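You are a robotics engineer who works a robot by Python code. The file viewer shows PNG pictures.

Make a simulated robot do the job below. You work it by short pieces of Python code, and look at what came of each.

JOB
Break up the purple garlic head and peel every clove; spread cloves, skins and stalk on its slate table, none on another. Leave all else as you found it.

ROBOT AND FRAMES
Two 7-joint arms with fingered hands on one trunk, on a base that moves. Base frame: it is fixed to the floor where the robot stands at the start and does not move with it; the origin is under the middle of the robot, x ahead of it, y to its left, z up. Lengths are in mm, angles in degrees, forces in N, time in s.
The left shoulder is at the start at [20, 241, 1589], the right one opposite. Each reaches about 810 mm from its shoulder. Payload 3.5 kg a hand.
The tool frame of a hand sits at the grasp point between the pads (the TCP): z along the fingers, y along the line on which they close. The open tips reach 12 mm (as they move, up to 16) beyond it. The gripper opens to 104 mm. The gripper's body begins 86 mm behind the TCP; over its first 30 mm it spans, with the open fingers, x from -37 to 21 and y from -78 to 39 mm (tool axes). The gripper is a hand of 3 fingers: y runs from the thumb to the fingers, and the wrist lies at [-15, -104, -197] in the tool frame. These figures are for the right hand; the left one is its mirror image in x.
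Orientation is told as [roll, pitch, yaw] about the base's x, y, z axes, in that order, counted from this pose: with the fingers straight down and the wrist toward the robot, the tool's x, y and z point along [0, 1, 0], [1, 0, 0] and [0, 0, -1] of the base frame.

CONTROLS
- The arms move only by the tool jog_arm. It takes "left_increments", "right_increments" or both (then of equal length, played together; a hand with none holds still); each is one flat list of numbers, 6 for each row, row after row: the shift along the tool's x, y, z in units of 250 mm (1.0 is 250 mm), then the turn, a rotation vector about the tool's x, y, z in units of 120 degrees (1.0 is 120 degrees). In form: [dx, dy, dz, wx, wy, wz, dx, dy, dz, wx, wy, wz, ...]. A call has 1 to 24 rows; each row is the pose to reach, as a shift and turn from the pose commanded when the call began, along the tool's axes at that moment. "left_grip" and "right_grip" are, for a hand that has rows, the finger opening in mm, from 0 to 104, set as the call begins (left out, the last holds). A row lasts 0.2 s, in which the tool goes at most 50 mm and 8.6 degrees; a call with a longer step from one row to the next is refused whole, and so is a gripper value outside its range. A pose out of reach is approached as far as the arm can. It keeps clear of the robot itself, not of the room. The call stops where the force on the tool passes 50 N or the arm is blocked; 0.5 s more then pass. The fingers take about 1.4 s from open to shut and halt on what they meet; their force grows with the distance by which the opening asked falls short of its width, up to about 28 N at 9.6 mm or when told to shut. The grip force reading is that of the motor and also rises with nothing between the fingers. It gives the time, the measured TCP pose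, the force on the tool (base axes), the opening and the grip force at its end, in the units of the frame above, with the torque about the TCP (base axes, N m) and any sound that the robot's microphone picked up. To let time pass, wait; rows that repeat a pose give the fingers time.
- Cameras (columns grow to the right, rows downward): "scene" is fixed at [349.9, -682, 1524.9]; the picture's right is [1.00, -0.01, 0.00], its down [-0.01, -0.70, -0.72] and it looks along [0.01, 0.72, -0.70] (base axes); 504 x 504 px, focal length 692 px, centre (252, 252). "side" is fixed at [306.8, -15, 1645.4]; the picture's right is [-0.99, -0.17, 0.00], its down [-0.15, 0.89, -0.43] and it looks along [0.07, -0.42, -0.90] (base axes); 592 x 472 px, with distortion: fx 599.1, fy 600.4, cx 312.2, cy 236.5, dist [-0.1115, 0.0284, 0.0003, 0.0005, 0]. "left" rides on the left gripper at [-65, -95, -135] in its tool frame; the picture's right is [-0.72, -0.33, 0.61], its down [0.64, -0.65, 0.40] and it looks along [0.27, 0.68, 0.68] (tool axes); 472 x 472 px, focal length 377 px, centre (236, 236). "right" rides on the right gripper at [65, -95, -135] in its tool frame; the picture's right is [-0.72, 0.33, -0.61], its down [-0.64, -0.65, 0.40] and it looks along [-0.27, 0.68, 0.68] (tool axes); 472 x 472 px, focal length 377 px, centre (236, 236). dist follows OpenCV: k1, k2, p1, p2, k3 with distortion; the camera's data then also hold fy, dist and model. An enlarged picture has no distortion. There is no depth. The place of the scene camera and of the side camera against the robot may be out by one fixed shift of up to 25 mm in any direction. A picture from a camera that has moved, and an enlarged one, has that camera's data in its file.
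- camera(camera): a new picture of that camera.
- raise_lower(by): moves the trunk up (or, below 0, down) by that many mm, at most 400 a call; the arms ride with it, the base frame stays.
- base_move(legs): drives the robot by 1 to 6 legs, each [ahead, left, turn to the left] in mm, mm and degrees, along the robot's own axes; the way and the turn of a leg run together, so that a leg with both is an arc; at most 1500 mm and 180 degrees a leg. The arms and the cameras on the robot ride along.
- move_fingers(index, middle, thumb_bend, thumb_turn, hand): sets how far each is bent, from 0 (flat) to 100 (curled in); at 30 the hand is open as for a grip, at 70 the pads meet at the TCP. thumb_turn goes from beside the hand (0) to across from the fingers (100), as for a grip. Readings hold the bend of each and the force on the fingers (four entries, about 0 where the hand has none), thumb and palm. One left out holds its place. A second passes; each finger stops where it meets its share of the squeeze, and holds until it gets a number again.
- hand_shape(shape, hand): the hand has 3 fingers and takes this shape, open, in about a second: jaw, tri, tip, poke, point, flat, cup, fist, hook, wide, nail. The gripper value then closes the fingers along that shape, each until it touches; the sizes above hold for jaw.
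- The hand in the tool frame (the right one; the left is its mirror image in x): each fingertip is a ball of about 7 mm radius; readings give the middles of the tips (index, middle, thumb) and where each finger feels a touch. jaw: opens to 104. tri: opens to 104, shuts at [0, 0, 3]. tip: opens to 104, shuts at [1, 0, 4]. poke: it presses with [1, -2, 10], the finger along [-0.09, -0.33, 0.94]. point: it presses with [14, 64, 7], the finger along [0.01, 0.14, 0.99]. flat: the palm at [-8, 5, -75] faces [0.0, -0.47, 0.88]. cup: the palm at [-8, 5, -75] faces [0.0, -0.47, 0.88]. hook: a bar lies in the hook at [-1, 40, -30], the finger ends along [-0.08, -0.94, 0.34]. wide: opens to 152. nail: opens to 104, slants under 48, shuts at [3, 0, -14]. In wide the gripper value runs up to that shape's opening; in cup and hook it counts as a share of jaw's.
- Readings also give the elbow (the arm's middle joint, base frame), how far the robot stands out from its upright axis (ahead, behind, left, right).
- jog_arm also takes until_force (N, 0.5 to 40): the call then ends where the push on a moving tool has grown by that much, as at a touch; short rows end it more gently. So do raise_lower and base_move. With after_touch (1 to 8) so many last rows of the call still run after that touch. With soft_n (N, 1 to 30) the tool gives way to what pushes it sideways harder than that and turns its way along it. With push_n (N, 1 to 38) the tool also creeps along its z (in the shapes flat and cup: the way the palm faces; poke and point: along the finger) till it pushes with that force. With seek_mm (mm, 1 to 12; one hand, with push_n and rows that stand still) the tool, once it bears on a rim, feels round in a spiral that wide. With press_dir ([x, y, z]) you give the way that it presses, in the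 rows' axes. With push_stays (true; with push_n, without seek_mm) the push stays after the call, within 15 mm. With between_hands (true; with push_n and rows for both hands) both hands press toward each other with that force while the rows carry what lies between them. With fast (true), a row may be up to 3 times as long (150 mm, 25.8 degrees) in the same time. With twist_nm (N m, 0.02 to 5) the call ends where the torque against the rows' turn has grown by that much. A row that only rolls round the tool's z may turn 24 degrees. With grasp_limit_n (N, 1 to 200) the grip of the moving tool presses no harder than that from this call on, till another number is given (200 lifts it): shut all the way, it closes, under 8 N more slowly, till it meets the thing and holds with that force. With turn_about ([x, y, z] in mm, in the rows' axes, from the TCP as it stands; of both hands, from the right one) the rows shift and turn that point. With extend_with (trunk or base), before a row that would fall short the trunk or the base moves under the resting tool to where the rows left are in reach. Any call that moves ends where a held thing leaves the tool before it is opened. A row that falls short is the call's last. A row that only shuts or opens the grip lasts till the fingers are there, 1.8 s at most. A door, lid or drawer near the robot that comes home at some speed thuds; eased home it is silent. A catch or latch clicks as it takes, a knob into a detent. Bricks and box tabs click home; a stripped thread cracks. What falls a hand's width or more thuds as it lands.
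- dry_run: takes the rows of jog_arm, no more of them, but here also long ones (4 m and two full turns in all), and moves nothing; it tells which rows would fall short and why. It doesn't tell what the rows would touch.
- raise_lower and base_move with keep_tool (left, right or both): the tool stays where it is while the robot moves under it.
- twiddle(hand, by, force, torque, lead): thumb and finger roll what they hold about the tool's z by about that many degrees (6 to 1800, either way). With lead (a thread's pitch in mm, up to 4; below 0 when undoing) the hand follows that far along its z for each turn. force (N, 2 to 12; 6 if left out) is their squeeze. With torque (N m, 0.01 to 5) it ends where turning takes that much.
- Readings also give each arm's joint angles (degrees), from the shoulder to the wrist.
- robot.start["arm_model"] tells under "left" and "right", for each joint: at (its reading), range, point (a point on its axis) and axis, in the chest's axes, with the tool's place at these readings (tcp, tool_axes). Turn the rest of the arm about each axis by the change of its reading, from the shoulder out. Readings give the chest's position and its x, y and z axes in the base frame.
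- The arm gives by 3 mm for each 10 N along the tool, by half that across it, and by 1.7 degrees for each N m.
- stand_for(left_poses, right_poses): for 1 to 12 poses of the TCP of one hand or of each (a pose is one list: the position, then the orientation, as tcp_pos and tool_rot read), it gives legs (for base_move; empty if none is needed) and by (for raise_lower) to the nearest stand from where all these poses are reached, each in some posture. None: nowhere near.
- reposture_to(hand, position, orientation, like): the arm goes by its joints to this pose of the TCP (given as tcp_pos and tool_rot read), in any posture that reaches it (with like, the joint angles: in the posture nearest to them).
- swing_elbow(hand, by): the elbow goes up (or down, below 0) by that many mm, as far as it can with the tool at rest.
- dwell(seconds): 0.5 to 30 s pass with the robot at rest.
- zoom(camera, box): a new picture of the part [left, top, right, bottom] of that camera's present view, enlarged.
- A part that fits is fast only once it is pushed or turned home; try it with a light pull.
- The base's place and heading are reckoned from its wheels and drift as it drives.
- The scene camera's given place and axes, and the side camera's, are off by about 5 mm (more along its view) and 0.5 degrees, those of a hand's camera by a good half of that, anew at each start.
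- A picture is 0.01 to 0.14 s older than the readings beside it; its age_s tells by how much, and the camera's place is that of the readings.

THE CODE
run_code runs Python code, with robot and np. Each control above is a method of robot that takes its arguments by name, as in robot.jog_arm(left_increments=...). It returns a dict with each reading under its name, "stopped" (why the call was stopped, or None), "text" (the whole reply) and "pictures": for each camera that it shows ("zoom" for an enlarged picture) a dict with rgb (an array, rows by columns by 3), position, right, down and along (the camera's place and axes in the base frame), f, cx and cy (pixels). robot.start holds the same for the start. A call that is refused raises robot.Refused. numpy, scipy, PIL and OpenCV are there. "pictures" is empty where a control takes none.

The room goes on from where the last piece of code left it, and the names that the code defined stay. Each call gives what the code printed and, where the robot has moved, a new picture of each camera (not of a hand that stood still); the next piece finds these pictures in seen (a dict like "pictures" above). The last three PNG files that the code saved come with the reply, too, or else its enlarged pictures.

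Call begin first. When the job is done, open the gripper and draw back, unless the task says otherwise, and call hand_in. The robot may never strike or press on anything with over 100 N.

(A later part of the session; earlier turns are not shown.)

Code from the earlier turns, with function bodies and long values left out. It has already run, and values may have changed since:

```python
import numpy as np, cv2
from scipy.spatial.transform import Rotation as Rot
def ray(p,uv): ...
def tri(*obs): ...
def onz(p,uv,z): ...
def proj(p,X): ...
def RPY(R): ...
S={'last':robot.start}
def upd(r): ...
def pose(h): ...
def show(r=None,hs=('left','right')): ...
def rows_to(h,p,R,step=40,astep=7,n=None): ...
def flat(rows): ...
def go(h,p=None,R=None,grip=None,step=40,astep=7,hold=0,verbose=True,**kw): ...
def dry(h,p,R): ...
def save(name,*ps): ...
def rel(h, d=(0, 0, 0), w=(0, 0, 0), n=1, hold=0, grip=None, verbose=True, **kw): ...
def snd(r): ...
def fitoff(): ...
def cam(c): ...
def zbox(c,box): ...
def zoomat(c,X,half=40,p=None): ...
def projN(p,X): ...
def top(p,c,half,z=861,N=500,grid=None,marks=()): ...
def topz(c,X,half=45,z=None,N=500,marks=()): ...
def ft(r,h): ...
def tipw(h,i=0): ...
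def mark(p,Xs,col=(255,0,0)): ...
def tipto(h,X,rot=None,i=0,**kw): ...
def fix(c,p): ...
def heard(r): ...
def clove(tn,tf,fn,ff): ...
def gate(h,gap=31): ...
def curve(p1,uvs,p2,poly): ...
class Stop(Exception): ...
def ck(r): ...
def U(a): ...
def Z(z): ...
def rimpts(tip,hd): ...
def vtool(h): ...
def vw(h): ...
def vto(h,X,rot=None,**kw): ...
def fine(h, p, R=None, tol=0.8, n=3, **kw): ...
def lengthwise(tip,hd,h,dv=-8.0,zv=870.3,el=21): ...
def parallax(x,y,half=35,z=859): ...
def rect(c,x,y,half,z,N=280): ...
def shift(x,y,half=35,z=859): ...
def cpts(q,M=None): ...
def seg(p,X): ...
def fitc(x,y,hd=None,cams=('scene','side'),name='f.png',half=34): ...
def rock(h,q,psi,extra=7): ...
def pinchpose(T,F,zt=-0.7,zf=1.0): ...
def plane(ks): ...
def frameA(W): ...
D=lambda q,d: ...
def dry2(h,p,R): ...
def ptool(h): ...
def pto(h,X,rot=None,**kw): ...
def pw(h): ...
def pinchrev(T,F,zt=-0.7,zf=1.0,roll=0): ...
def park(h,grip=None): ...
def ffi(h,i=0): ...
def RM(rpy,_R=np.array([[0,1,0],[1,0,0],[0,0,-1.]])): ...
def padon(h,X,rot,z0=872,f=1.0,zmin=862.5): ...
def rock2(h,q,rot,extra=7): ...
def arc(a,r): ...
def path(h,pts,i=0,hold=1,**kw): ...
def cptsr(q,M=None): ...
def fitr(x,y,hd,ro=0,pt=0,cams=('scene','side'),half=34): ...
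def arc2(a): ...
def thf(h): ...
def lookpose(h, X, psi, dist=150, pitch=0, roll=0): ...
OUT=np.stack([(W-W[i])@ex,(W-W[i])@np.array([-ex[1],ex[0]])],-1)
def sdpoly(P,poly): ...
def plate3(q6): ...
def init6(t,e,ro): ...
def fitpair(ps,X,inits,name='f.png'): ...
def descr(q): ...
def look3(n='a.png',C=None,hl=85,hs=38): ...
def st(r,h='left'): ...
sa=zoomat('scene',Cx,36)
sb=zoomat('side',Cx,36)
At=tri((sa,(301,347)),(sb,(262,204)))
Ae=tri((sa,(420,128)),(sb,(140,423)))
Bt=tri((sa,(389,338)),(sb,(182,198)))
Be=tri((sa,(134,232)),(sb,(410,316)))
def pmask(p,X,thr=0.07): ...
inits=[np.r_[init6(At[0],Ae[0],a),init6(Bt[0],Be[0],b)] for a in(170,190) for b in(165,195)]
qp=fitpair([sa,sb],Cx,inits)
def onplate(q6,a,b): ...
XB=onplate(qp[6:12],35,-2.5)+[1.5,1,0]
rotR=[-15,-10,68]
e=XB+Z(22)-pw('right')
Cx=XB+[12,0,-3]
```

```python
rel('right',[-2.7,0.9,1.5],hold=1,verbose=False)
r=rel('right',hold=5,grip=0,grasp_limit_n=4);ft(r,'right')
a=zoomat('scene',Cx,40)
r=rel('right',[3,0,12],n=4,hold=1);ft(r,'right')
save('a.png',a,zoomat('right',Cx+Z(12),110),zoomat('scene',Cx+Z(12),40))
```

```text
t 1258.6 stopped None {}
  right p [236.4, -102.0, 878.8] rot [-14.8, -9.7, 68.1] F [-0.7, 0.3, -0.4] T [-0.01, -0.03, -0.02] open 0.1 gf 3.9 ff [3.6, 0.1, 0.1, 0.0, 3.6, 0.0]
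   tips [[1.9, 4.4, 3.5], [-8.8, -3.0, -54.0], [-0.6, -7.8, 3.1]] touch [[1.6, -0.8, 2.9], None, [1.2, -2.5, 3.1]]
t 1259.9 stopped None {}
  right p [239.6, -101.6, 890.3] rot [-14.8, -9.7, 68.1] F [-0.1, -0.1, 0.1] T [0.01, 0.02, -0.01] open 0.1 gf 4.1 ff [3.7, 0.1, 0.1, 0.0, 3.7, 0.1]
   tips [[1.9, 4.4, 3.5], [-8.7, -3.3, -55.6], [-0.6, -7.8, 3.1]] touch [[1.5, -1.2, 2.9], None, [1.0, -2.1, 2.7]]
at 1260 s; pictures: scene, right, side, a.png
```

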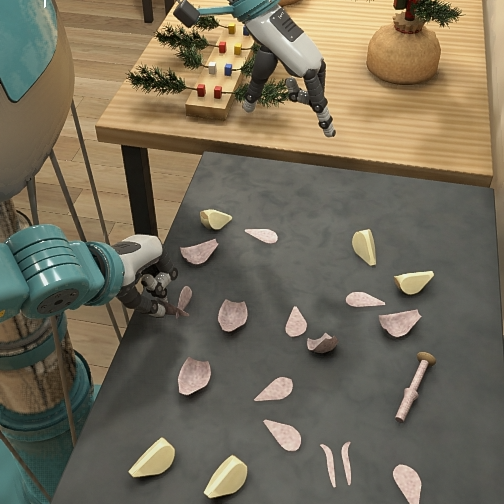

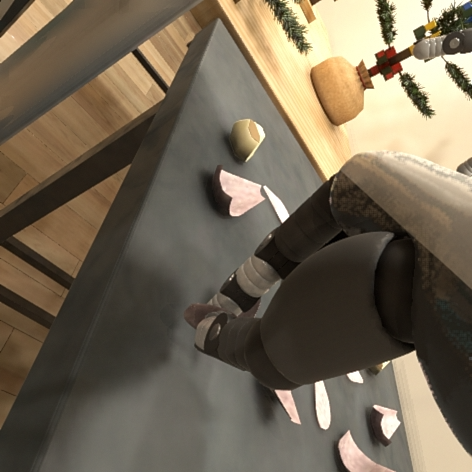

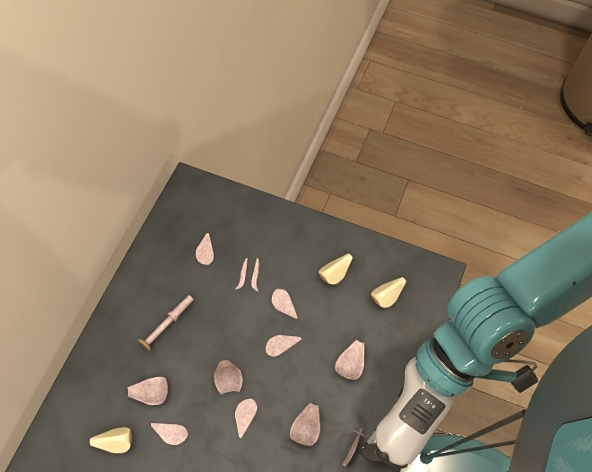

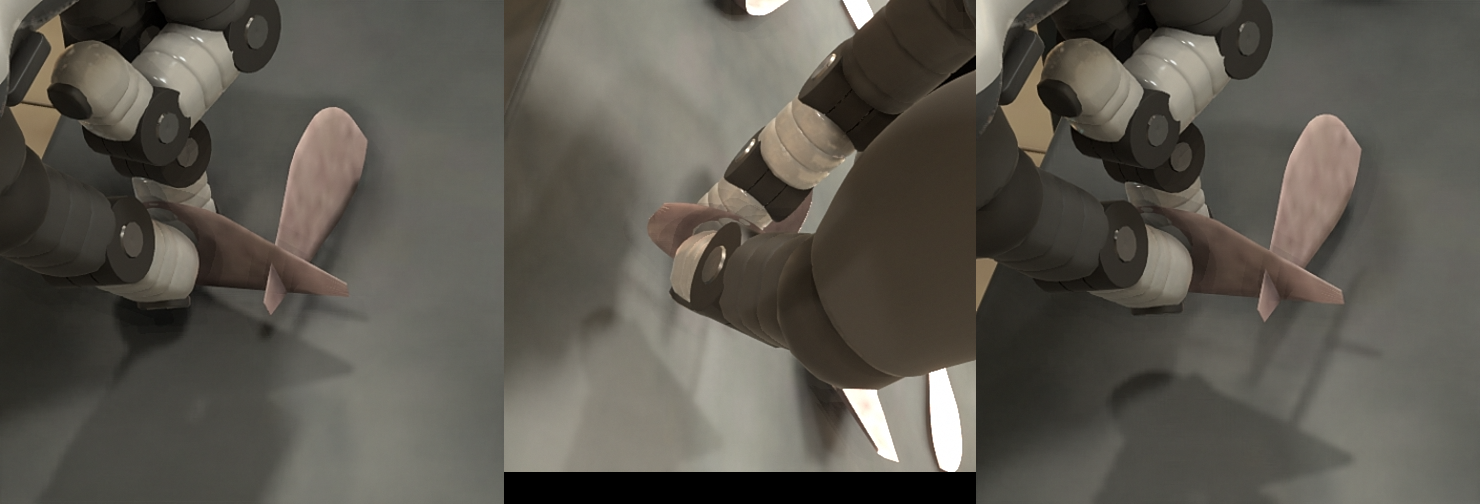

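```python
ck(rel('right',[8,0,25],n=4,verbose=False))
ck(pto('right',[395,-35,912],[-15,-10,85],step=14,astep=3,hold=1))
ck(pto('right',[395,-35,898],step=6,hold=1));ft(S['last'],'right')
rel('left',hold=6,grip=30,grasp_limit_n=200,verbose=False)
ck(go('left',[465,60,960],[-15,0,-35],verbose=False))
Cx=np.array([418,-25,893.])
sa=zoomat('scene',Cx,40);sl=zoomat('left',Cx,100);sr=zoomat('right',Cx,110)
save('a.png',sa,sl,sr)
```

```text
t 1263.8 stopped None {}
  right p [397.0, -35.7, 915.7] rot [-14.7, -9.8, 84.5] F [0.5, 0.3, 0.1] T [-0.03, 0.0, 0.0] open 0.1 gf 4.0 ff [3.7, 0.0, 0.1, 0.0, 3.6, 0.1]
t 1264.8 stopped None {}
  right p [393.3, -32.8, 902.9] rot [-14.8, -9.8, 84.5] F [-0.3, -0.5, -0.6] T [0.02, 0.0, 0.02] open 0.1 gf 3.9 ff [3.7, 0.0, 0.1, 0.0, 3.7, 0.1]
   tips [[1.9, 4.4, 3.5], [-8.7, -3.3, -55.6], [-0.6, -7.8, 3.1]] touch [[0.9, -1.6, 3.1], None, [0.4, -1.3, 3.4]]
at 1269 s; pictures: scene, right, left, side, a.png
```

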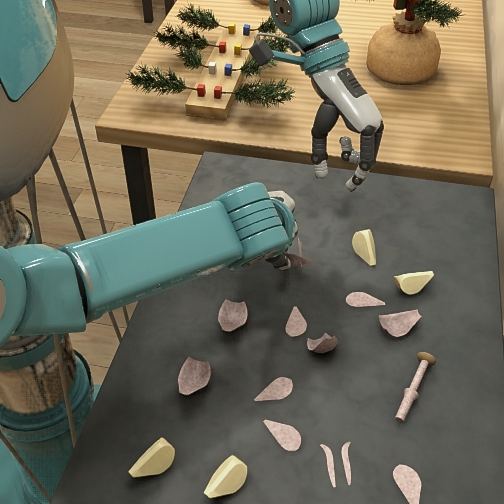

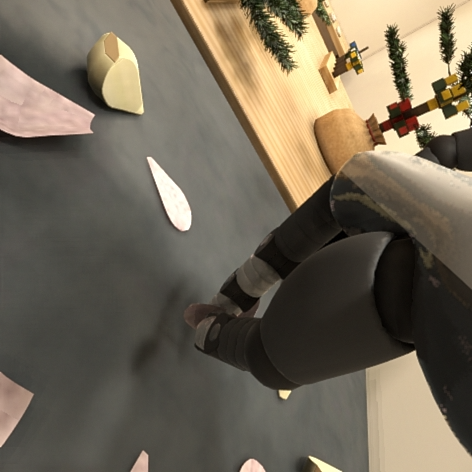

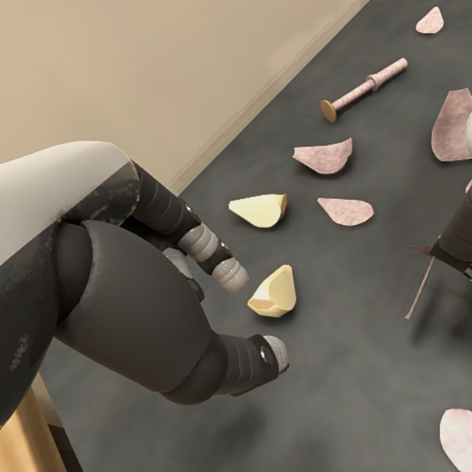

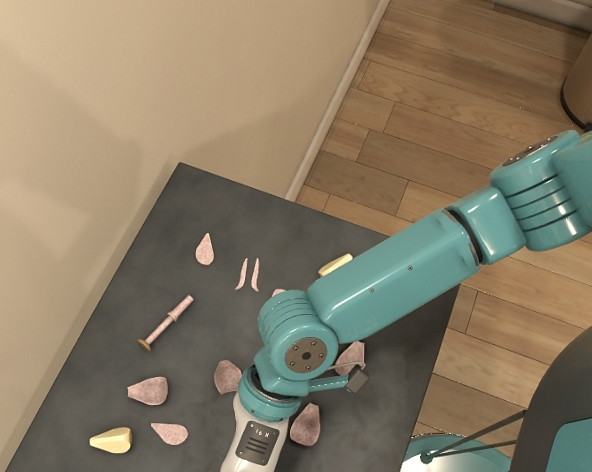

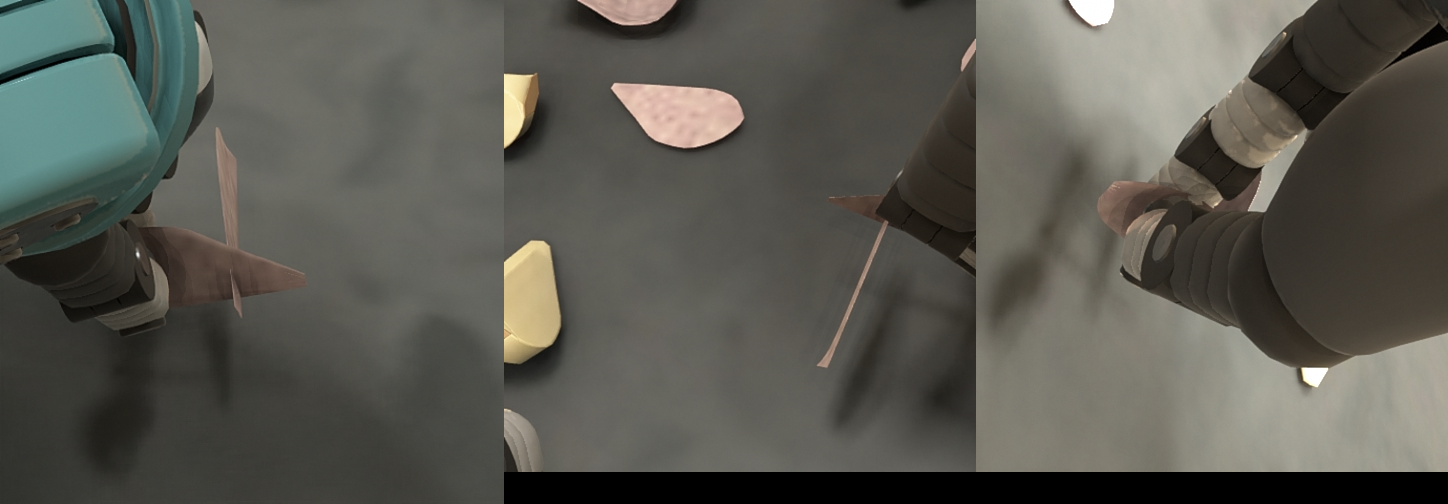

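```python
Bt=tri((sa,(307,280)),(sl,(324,198)));Ae=tri((sa,(236,162)),(sl,(319,366)));print(Bt,Ae,pw('right'),tipw('right',0),tipw('right',1),tipw('right',2))
for ro,ps_ in((-30,-15),(-45,-15),(-55,-15),(-30,-40),(-45,-40),(-30,-60),(-45,-60)):dry2('left',[425,-5,900],[ro,0,ps_])
print(S['last']['left_joint angles'],S['last']['left_elbow'])
```

```text
(array([428.2, -33.7, 893.5]), array([0., 0.])) (array([415.9,   8.1, 886.9]), array([0.7, 0.7])) [393.6 -34.3 899.1] [393.  -28.1 899.6] [386.5 -45.3 957.3] [394.2 -40.5 898.6]
left [425  -5 900] [-30.   0. -15.] every row is in reach
left [425  -5 900] [-45.   0. -15.] every row is in reach
left [425  -5 900] [-55.   0. -15.] every row is in reach
left [425  -5 900] [-30.   0. -40.] every row is in reach
left [425  -5 900] [-45.   0. -40.] every row is in reach
left [425  -5 900] [-30.   0. -60.] every row is in reach
left [425  -5 900] [-45.   0. -60.] left hand would fall short: row 5, 6 (row 5: the arm is stretched; short by 11.0 mm and 4.0 degrees; the last pose is in reach with the trunk moved by -150.0 mm; with ext
[57.2, 29.4, -93.4, 78.0, 61.9, -25.7, 26.5] [254.0, 365.7, 1273.3]
at 1269 s; pictures: scene, side
```

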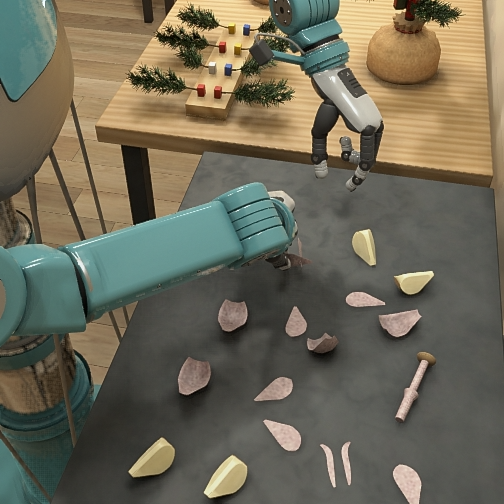

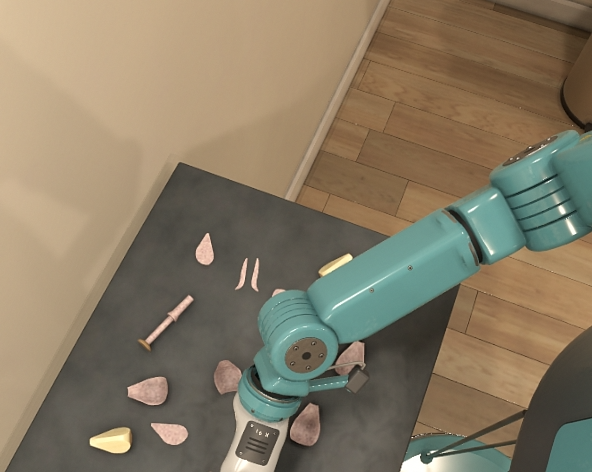

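```python
XA=np.array([417,-3,893.]);rotL=[-40,0,-22]
ck(pto('left',XA+U(68)*55+Z(35),rotL,verbose=False))
ck(pto('left',XA+U(68)*25+Z(8),rotL,step=8,hold=1,until_force=2.5,verbose=False))
a=zoomat('left',XA,110)
r=ck(pto('left',XA,rotL,step=4,hold=1,until_force=2));print(tipw('left',0),tipw('left',2));show(r,'right')
Cx=np.array([415,-18,895.])
save('a.png',a,zoomat('left',Cx,110),zoomat('scene',Cx,45))
```

```text
t 1274.2 stopped None {}
  left p [418.6, -2.2, 895.5] rot [-40.1, -0.1, -21.6] F [-0.1, 1.1, -0.4] T [0.02, -0.02, 0.01] open 29.1 gf 0.1 ff [0.1, 0.1, 0.0, 0.0, 0.0, 0.0]
[437.3 -12.  892.2] [396.2   4.1 892.8]
t 1274.2 stopped None {}
  right p [393.3, -31.4, 901.0] rot [-14.8, -9.8, 84.5] F [-0.5, -0.5, 0.5] T [0.02, 0.02, 0.0] open 0.1 gf 4.2 ff [3.6, 0.1, 0.0, 0.1, 3.6, 0.1]
at 1274 s; pictures: scene, left, side, a.png
```

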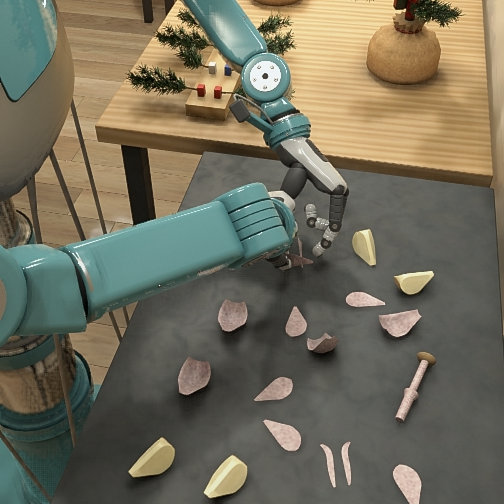

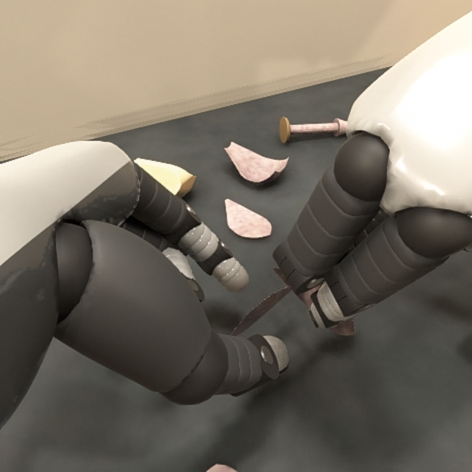

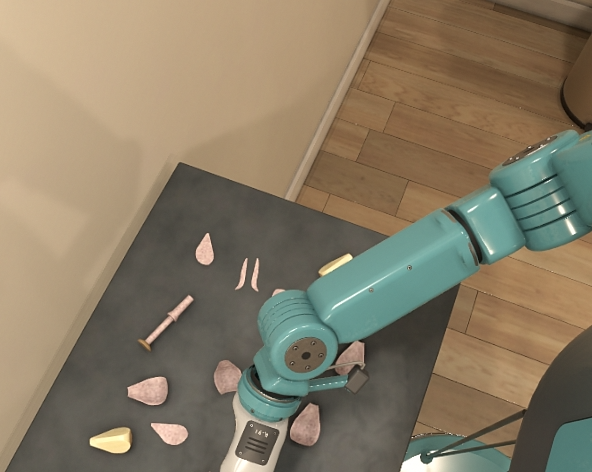

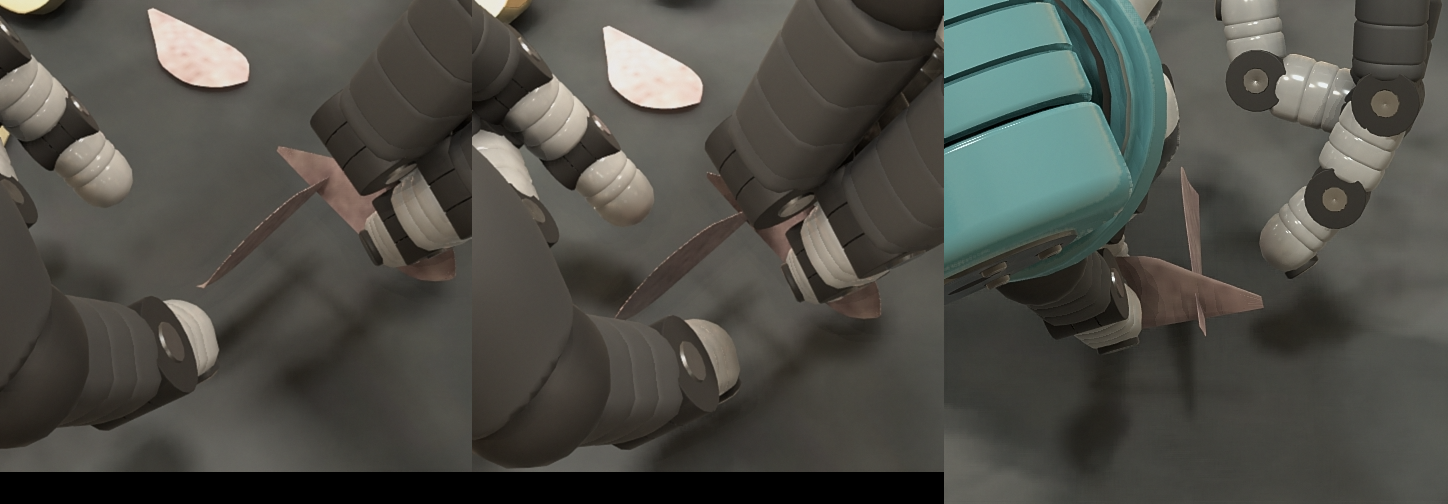

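```python
r=rel('right',hold=3,grip=0,grasp_limit_n=10);ft(r,'right')
r=rel('left',hold=6,grip=0,grasp_limit_n=4);ft(r,'left');show(r,'right')
save('a.png',zoomat('left',Cx,90),zoomat('scene',Cx,45),zoomat('right',Cx,110))
```

```text
t 1275.1 stopped None {}
  right p [393.2, -31.4, 901.1] rot [-14.9, -9.8, 84.5] F [0.5, 0.5, 0.7] T [-0.01, 0.0, 0.01] open 0.1 gf 10.1 ff [8.8, 0.0, 0.0, 0.0, 8.6, 0.0]
   tips [[1.9, 3.2, 4.2], [-8.7, -1.9, -57.8], [-1.7, -6.5, 2.4]] touch [[1.4, -1.1, 2.5], None, [0.2, -1.8, 2.7]]
t 1277.7 stopped None {}
  left p [418.8, -1.8, 895.4] rot [-40.1, -0.1, -21.6] F [0.4, -0.7, 0.0] T [-0.03, -0.05, 0.0] open 0.0 gf 3.9 ff [4.0, 0.0, 0.1, 0.1, 3.5, 0.0]
   tips [[-2.5, 5.9, 4.0], [9.2, -3.4, -54.2], [0.0, -4.5, 3.5]] touch [[-1.8, 1.4, 6.0], None, [0.8, -2.9, -1.3]]
t 1277.7 stopped None {}
  right p [393.1, -31.4, 901.1] rot [-14.8, -9.8, 84.5] F [-0.5, 0.1, 1.5] T [0.02, 0.04, -0.04] open 0.1 gf 10.1 ff [8.9, 0.0, 0.0, 0.1, 8.8, 0.0]
at 1278 s; pictures: scene, left, side, a.png
```

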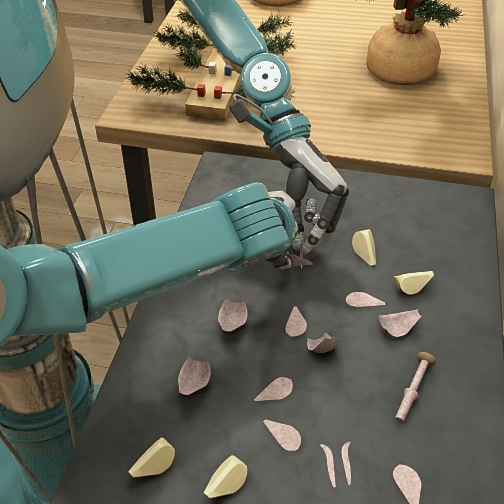

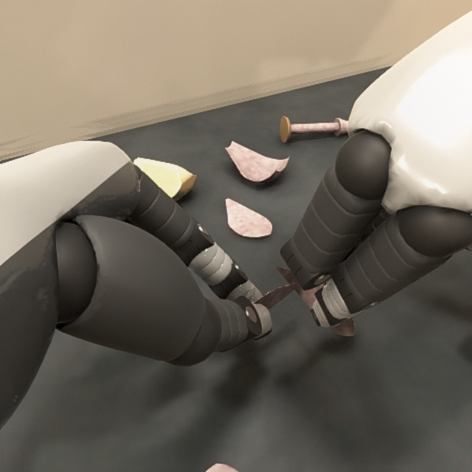

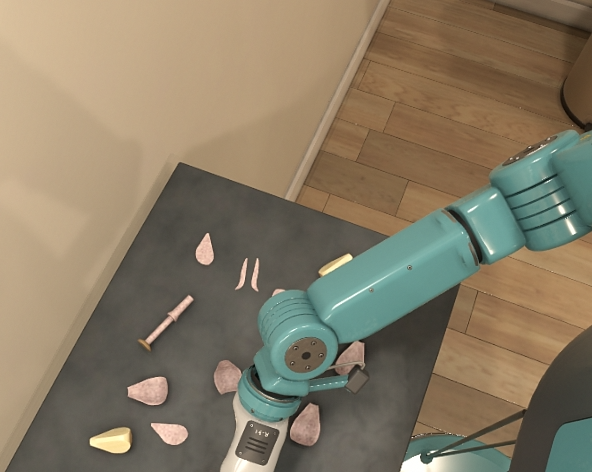

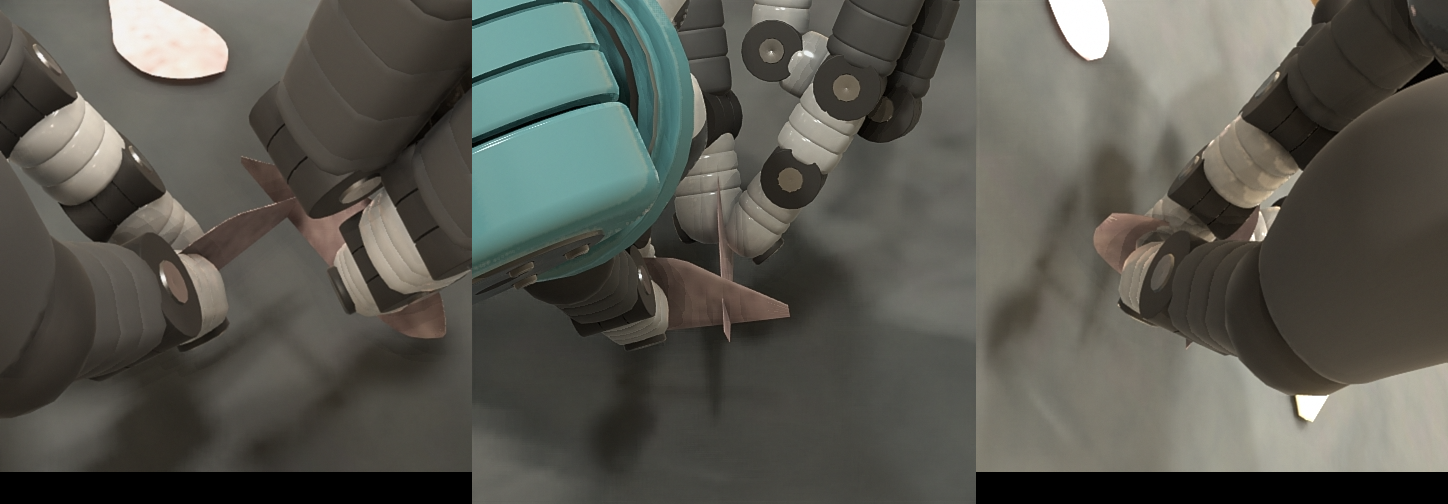

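```python
SE=np.array([414,-32.5,0.]);p0_=pw('left');rad=np.linalg.norm((p0_-SE)[:2]);zA=p0_[2];print(p0_,rad)
def st2(r): print('L',np.round(pw('left'),1),r['left_wrist_force'],r['left_finger forces'][0],r['left_opening'],'| R',np.round(pw('right'),1),r['right_wrist_force'],r['right_finger forces'][0],r['right_opening'],heard(r),(r['stopped'] or '')[:70])
ims=[]
for ang,ps_ in((76,-23),(66,-27),(56,-35),(46,-44)):
    r=pto('left',SE+U(ang)*rad+Z(zA),[-38,0,ps_],step=2,astep=3,hold=2,until_force=6,verbose=False);st2(r)
    if ang in(66,46) or r['stopped']:ims+=[zoomat('left',Cx,90),zoomat('scene',Cx+[5,0,0],45)]
    if r['stopped']:break
save('a.png',*ims[:2]);save('b.png',*ims[-2:])
```

```text
[418.2  -5.2 893.3] 27.62923680417738
L [420.6  -4.3 893.5] [0.0, -0.8, -0.3] 2.8 0.0 | R [393.4 -32.4 897.7] [0.2, 1.1, 0.1] 9.3 0.1 None 
L [423.2  -8.1 893.1] [-1.3, -0.4, 1.2] 2.6 0.0 | R [394.1 -33.1 898.6] [2.2, 0.9, -0.1] 9.5 0.1 None 
L [429.7 -11.9 894.2] [-3.7, -0.7, -0.4] 2.2 0.0 | R [396.1 -31.3 897.4] [2.9, 1.8, -1.0] 10.6 0.1 None 
L [432.6 -10.1 894.4] [-3.3, -0.8, -0.1] 2.1 0.0 | R [394.8 -31.7 898. ] [2.5, 1.0, -0.7] 10.2 0.1 None
at 1283 s; pictures: scene, left, side, a.png, b.png
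```

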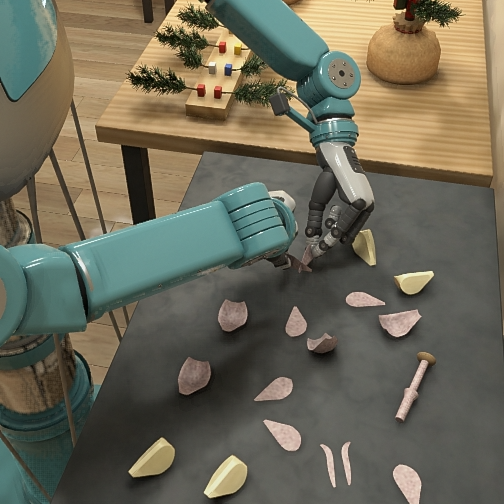

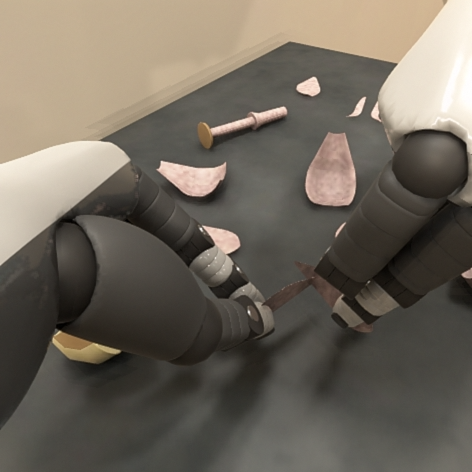

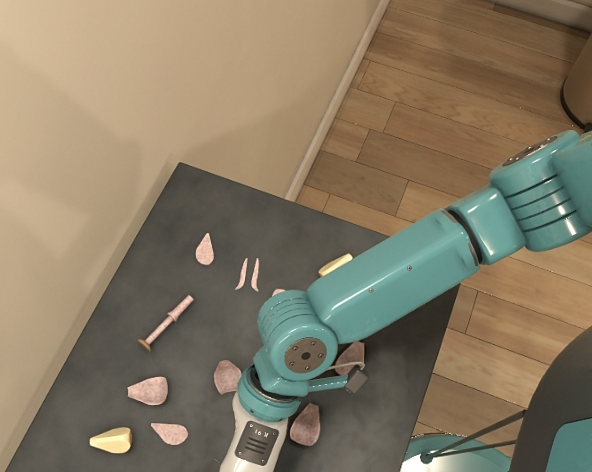

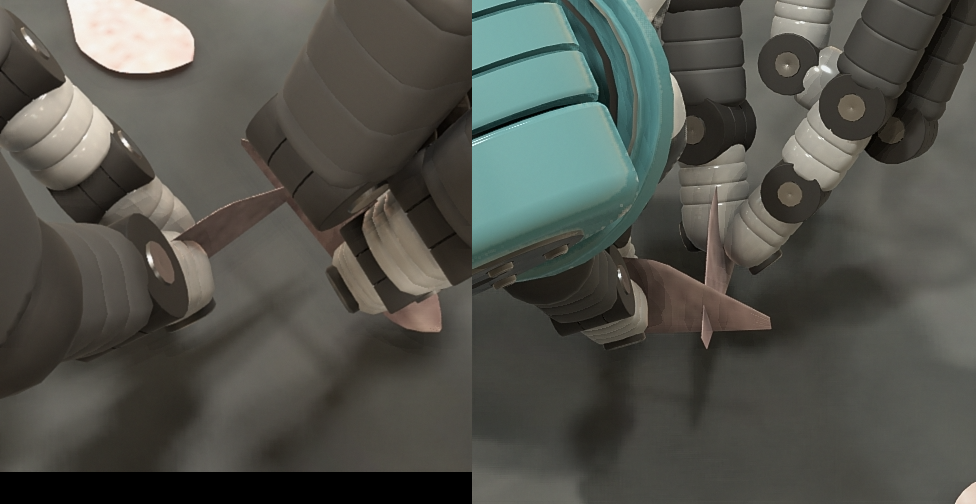

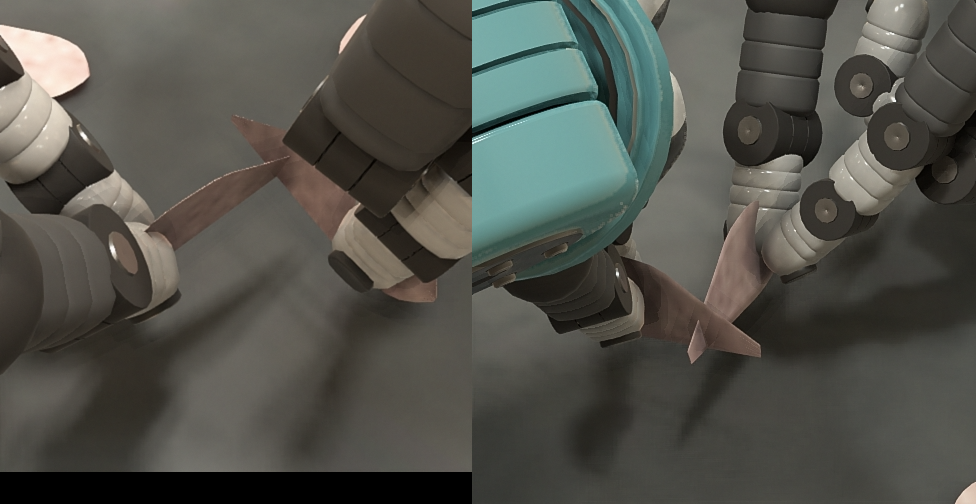

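```python
for ang,ps_ in((60,-36),(75,-26)):
    r=pto('left',SE+U(ang)*(rad+1)+Z(zA),[-38,0,ps_],step=2,astep=3,hold=1,until_force=6,verbose=False);st2(r)
r=rel('left',hold=4,grip=26,verbose=False);st2(r)
ck(rel('left',U(64)*30+Z(12),n=5,verbose=False))
r=ck(pto('right',[395,-35,900],[-15,-8,72],step=4,astep=3,hold=2));ft(r,'right')
Cx=np.array([420,-22,895.])
sa=zoomat('scene',Cx,40);sl=zoomat('left',Cx,90)
save('a.png',sa,sl)
```

```text
L [430.3  -5.3 892.2] [-1.9, -0.2, 0.1] 2.5 0.0 | R [392.  -32.5 896.5] [0.9, 0.6, 0.3] 10.8 0.1 None 
L [424.5  -5.  892.2] [2.7, 2.5, -0.3] 4.7 0.0 | R [390.5 -35.  895.3] [-2.8, -2.8, 1.5] 8.6 0.1 None 
L [422.9  -5.9 892.4] [-1.1, 0.1, -0.6] 0.1 25.0 | R [391.7 -32.5 896.2] [0.5, 0.6, 0.8] 9.3 0.1 None 
t 1290.8 stopped None {}
  right p [400.4, -35.6, 907.0] rot [-15.3, -8.3, 71.9] F [0.1, 0.0, -0.6] T [-0.03, 0.01, -0.02] open 0.1 gf 9.9 ff [10.9, 0.1, 0.1, 0.1, 10.8, 0.1]
   tips [[2.0, 1.7, 4.5], [-8.7, -1.9, -57.8], [-3.6, -6.2, 2.1]] touch [[-0.2, -1.7, 3.0], None, [-2.0, -1.5, 2.5]]
at 1291 s; pictures: scene, right, left, side, a.png
```

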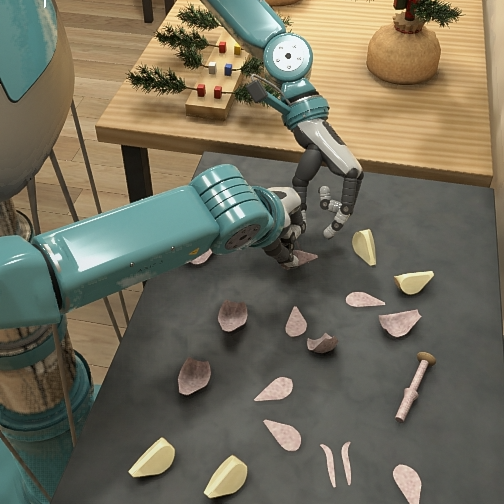

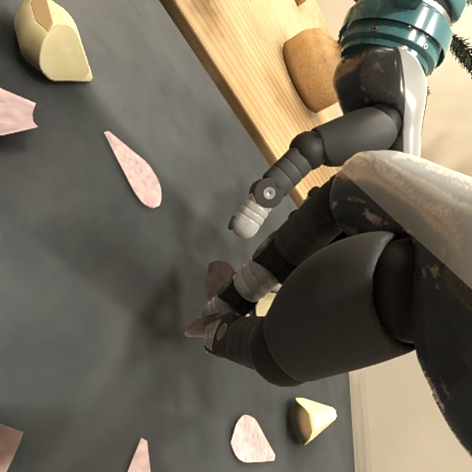

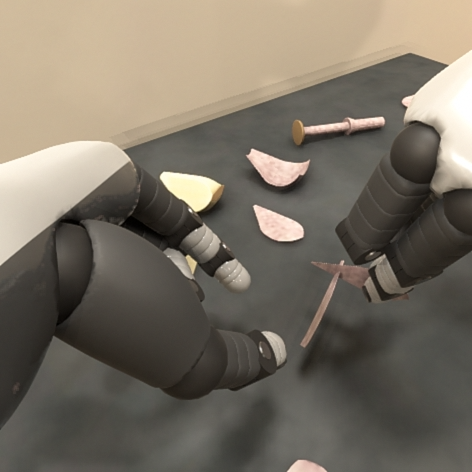

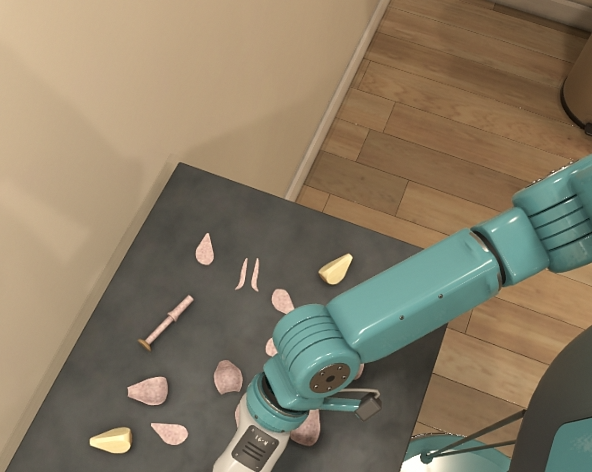

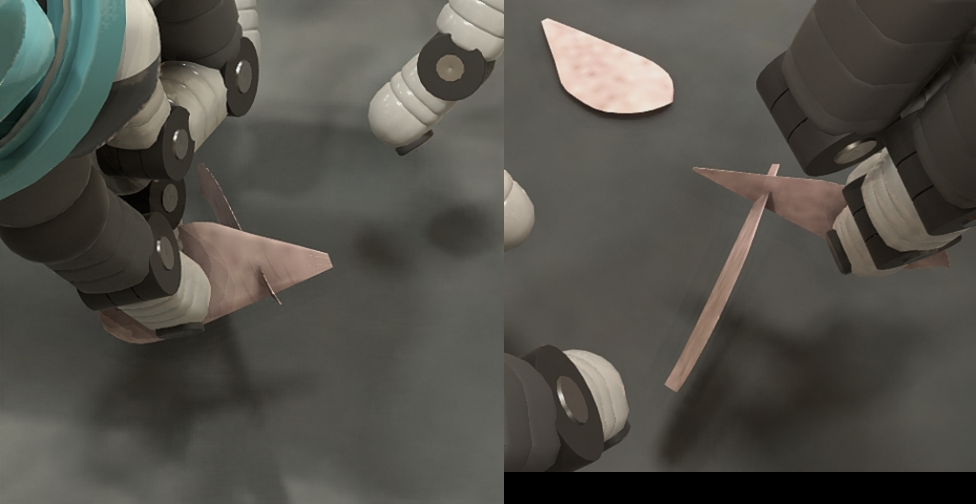

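```python
r=rel('right',hold=4,grip=0,grasp_limit_n=4);ft(r,'right')
from scipy.spatial import ConvexHull
WA,RA=plate3(qp[:6]);WB,RB=plate3(qp[6:12])
def cen(P2):
    x,y=P2.T;x1,y1=np.roll(x,-1),np.roll(y,-1);c=x*y1-x1*y;return np.array([((x+x1)*c).sum(),((y+y1)*c).sum()])/(3*c.sum())
c2=cen(OUT);print('centroid',c2)
com=(onplate(qp[:6],*c2)+onplate(qp[6:12],*c2))/2
pts=np.vstack([WA,WB]);H=ConvexHull(pts);nA=len(WA)
for sx,eq in zip(H.simplices,H.equations):
    n=eq[:3];hgt=-(n@com+eq[3]);f=com+n*hgt
    tr=pts[sx];m=[]
    for i in range(3):
        a,b,c=tr[i],tr[(i+1)%3],tr[(i+2)%3];e=np.cross(n,b-a);e/=np.linalg.norm(e);e*=np.sign(e@(c-a));m.append(e@(f-a))
    if min(m)>-0.5: print('h %.1f margin %.1f'%(hgt,min(m)),[('A' if i<nA else 'B',OUT[i%nA].round(0).tolist()) for i in sx],'B tilt %.0f'%np.degrees(np.arccos(abs(n@RB[:,2]))),'A axis elev %.0f'%np.degrees(np.arcsin(-n@RA[:,0])))
# seam end points in each plate
for nm,qa,qb in(('A',qp[:6],qp[6:12]),('B',qp[6:12],qp[:6])):
    Wp,Rp=plate3(qa);Rq=Rot.from_rotvec(qb[3:]).as_matrix();d=(Wp-qb[:3])@Rq[:,2]
    for i in range(len(Wp)):
        j=(i+1)%len(Wp)
        if d[i]*d[j]<0:
            X=Wp[i]+(Wp[j]-Wp[i])*d[i]/(d[i]-d[j]);print(nm,'edge crosses at',X,'in B coords',(RB.T@(X-qp[6:9])).round(1))
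sa=zoomat('scene',Cx,40);sl=zoomat('left',Cx,90)
save('a.png',sa,sl)
```

```text
t 1292.1 stopped None {}
  right p [400.3, -35.7, 906.9] rot [-15.3, -8.3, 71.9] F [0.6, -0.2, 0.9] T [0.01, -0.02, -0.01] open 0.1 gf 4.3 ff [5.5, 0.0, 0.0, 0.0, 5.4, 0.0]
   tips [[2.5, -0.8, 3.6], [-8.3, -3.3, -56.9], [-4.8, -8.8, 2.7]] touch [[-1.8, -3.9, 2.2], None, [-1.1, -4.2, 2.7]]
centroid [28.9 -2.2]
h 15.8 margin -0.3 [('A', [1.0, -3.0]), ('B', [30.0, -16.0]), ('A', [0.0, 0.0])] B tilt 24 A axis elev 69
h 15.8 margin 0.5 [('A', [1.0, -3.0]), ('B', [30.0, -16.0]), ('B', [27.0, -15.0])] B tilt 25 A axis elev 69
h 15.1 margin 0.3 [('A', [51.0, 0.0]), ('B', [49.0, 5.0]), ('B', [51.0, 0.0])] B tilt 52 A axis elev -38
h 15.0 margin 1.1 [('A', [51.0, 0.0]), ('A', [48.0, -6.0]), ('B', [51.0, 0.0])] B tilt 50 A axis elev -39
h 15.3 margin 1.1 [('A', [51.0, 0.0]), ('B', [49.0, 5.0]), ('A', [49.0, 5.0])] B tilt 55 A axis elev -36
h 14.8 margin 0.7 [('B', [43.0, -13.0]), ('B', [46.0, -9.0]), ('A', [43.0, -13.0])] B tilt 60 A axis elev -27
h 15.9 margin 0.3 [('B', [43.0, -13.0]), ('B', [39.0, -15.0]), ('A', [0.0, 0.0])] B tilt 15 A axis elev 78
h 16.0 margin 0.1 [('B', [43.0, -13.0]), ('B', [46.0, -9.0]), ('A', [0.0, 0.0])] B tilt 13 A axis elev 80
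h 14.8 margin 0.8 [('B', [48.0, -6.0]), ('B', [46.0, -9.0]), ('A', [43.0, -13.0])] B tilt 56 A axis elev -31
h 14.7 margin 1.1 [('B', [48.0, -6.0]), ('A', [46.0, -9.0]), ('B', [51.0, 0.0])] B tilt 52 A axis elev -36
h 14.8 margin 0.4 [('B', [48.0, -6.0]), ('A', [46.0, -9.0]), ('A', [43.0, -13.0])] B tilt 53 A axis elev -35
h 14.8 margin -0.3 [('B', [45.0, 9.0]), ('A', [47.0, 7.0]), ('A', [45.0, 9.0])] B tilt 68 A axis elev -24
h 19.5 margin 0.3 [('A', [0.0, 1.0]), ('B', [0.0, 0.0]), ('A', [0.0, 0.0])] B tilt 28 A axis elev 60
h 19.5 margin -0.3 [('A', [0.0, 1.0]), ('B', [0.0, 0.0]), ('B', [0.0, 1.0])] B tilt 29 A axis elev 59
h 16.5 margin -0.4 [('A', [0.0, 1.0]), ('B', [45.0, 9.0]), ('A', [0.0, 0.0])] B tilt 22 A axis elev 65
h 16.5 margin 0.1 [('A', [0.0, 1.0]), ('B', [45.0, 9.0]), ('B', [41.0, 11.0])] B tilt 22 A axis elev 65
h 15.9 margin -0.3 [('B', [36.0, -15.0]), ('B', [39.0, -15.0]), ('A', [0.0, 0.0])] B tilt 18 A axis elev 75
h 15.9 margin 0.7 [('B', [36.0, -15.0]), ('B', [30.0, -16.0]), ('A', [0.0, 0.0])] B tilt 20 A axis elev 73
h 15.6 margin 2.5 [('B', [24.0, -14.0]), ('A', [1.0, -3.0]), ('B', [1.0, -3.0])] B tilt 35 A axis elev 57
h 11.2 margin 5.4 [('B', [24.0, -14.0]), ('A', [30.0, -16.0]), ('B', [1.0, -3.0])] B tilt 89 A axis elev 1
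h 14.6 margin -0.2 [('A', [39.0, -15.0]), ('B', [43.0, -13.0]), ('B', [39.0, -15.0])] B tilt 67 A axis elev -20
h 14.8 margin 0.3 [('A', [39.0, -15.0]), ('B', [43.0, -13.0]), ('A', [43.0, -13.0])] B tilt 61 A axis elev -26
h 16.5 margin -0.3 [('B', [47.0, 7.0]), ('B', [49.0, 5.0]), ('A', [0.0, 0.0])] B tilt 15 A axis elev 73
h 16.5 margin -0.2 [('B', [47.0, 7.0]), ('B', [45.0, 9.0]), ('A', [0.0, 0.0])] B tilt 17 A axis elev 71
h 10.7 margin 0.3 [('A', [19.0, 6.0]), ('B', [32.0, 10.0]), ('A', [32.0, 10.0])] B tilt 71 A axis elev 15
h 10.7 margin 0.0 [('A', [19.0, 6.0]), ('A', [0.0, 1.0]), ('B', [32.0, 10.0])] B tilt 70 A axis elev 17
h 18.7 margin 0.1 [('A', [41.0, 11.0]), ('B', [0.0, 0.0]), ('B', [0.0, 1.0])] B tilt 82 A axis elev -10
h 18.7 margin -0.2 [('A', [41.0, 11.0]), ('A', [45.0, 9.0]), ('B', [0.0, 0.0])] B tilt 80 A axis elev -12
A edge crosses at [ 256.5 -106.4  860.7] in B coords [13.4  5.4 -0. ]
A edge crosses at [ 255.4 -108.3  868.9] in B coords [16.  -2.7 -0. ]
B edge crosses at [ 256.5 -106.5  861.3] in B coords [13.6  4.8 -0. ]
B edge crosses at [ 254.1 -110.4  878. ] in B coords [ 19.  -11.7  -0. ]
at 1292 s; pictures: scene, side, a.png
```

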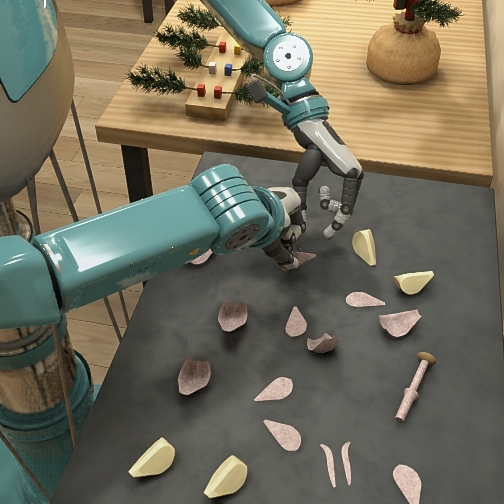

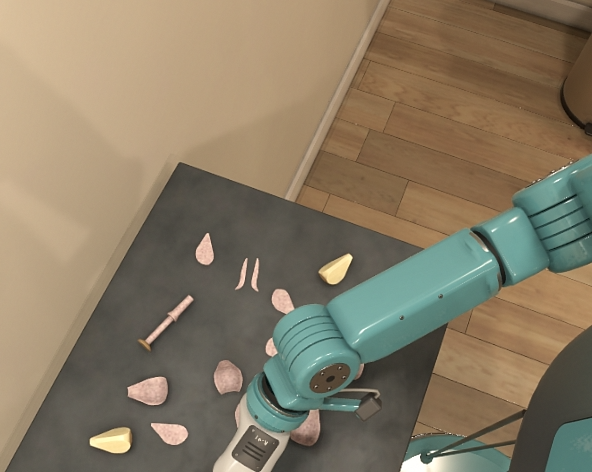

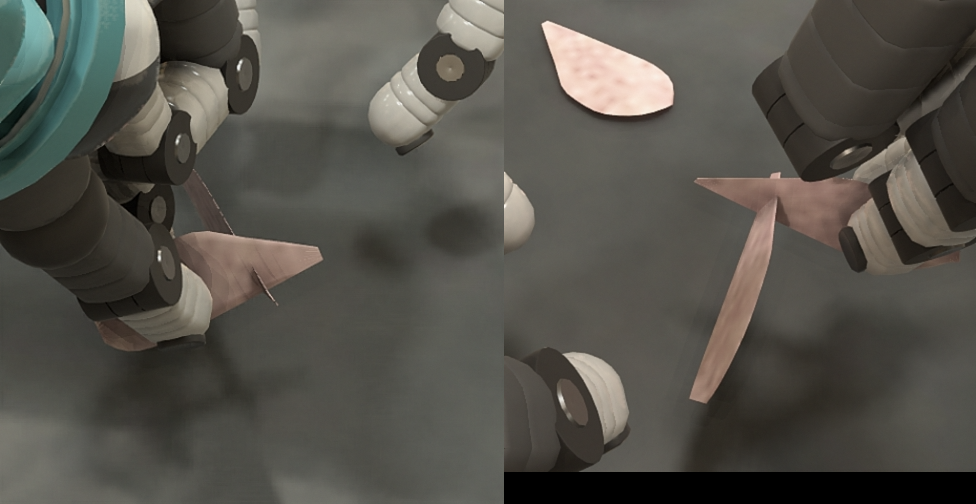

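```python
ck(go('left',[470,90,975],[-15,0,-35],verbose=False))
r=pto('right',[397,-38,880],step=4,hold=1,until_force=2);ft(r,'right')
r=pto('right',[397,-38,872],step=1,until_force=1.5);ft(r,'right')
a=zoomat('scene',Cx+Z(-22),40)
r=rel('right',hold=4,grip=16)
ck(rel('right',[0,0,55],n=10,verbose=False))
ck(go('right',[300,-330,1040],[0,0,20],verbose=False))
ck(go('left',[440,40,945],[0,0,-45],verbose=False))
Cx=np.array([405,-25,870.])
sa=zoomat('scene',Cx,40);sl=zoomat('left',Cx,100)
save('a.png',a,sa,sl)
```

```text
t 1295.0 stopped None {}
  right p [396.5, -33.2, 883.4] rot [-15.3, -8.3, 71.9] F [0.1, -0.6, 0.5] T [0.0, 0.0, -0.01] open 0.1 gf 3.7 ff [4.4, 0.1, 0.0, 0.0, 4.4, 0.0]
   tips [[2.4, 0.6, 3.0], [-9.4, -3.2, -55.3], [-4.8, -7.0, 2.6]] touch [[-1.4, -1.7, 3.5], None, [-1.0, -2.9, 2.9]]
t 1297.0 stopped stopped in row 7 (right hand): the force on the tool changed by as much as was asked; the commanded pose now lies on the row's line, as far along as the tool got {}
  right p [397.2, -32.8, 879.2] rot [-15.3, -8.3, 71.9] F [-0.4, -0.1, 1.0] T [-0.01, 0.03, -0.01] open 0.1 gf 4.0 ff [4.4, 0.0, 0.0, 0.0, 4.6, 0.0]
   tips [[1.5, 2.2, 2.4], [-9.4, -3.2, -55.3], [-4.8, -7.0, 2.6]] touch [[-1.0, -1.6, 3.7], None, [-1.3, -2.8, 1.9]]
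t 1299.2 stopped None {}
  right p [397.4, -32.8, 878.9] rot [-15.3, -8.3, 71.9] F [0.1, -0.2, -0.3] T [0.0, -0.01, 0.01] open 17.0 gf 0.1 ff [0.0, 0.1, 0.0, 0.1, 0.1, 0.0]
at 1305 s; pictures: scene, right, left, side, a.png
```

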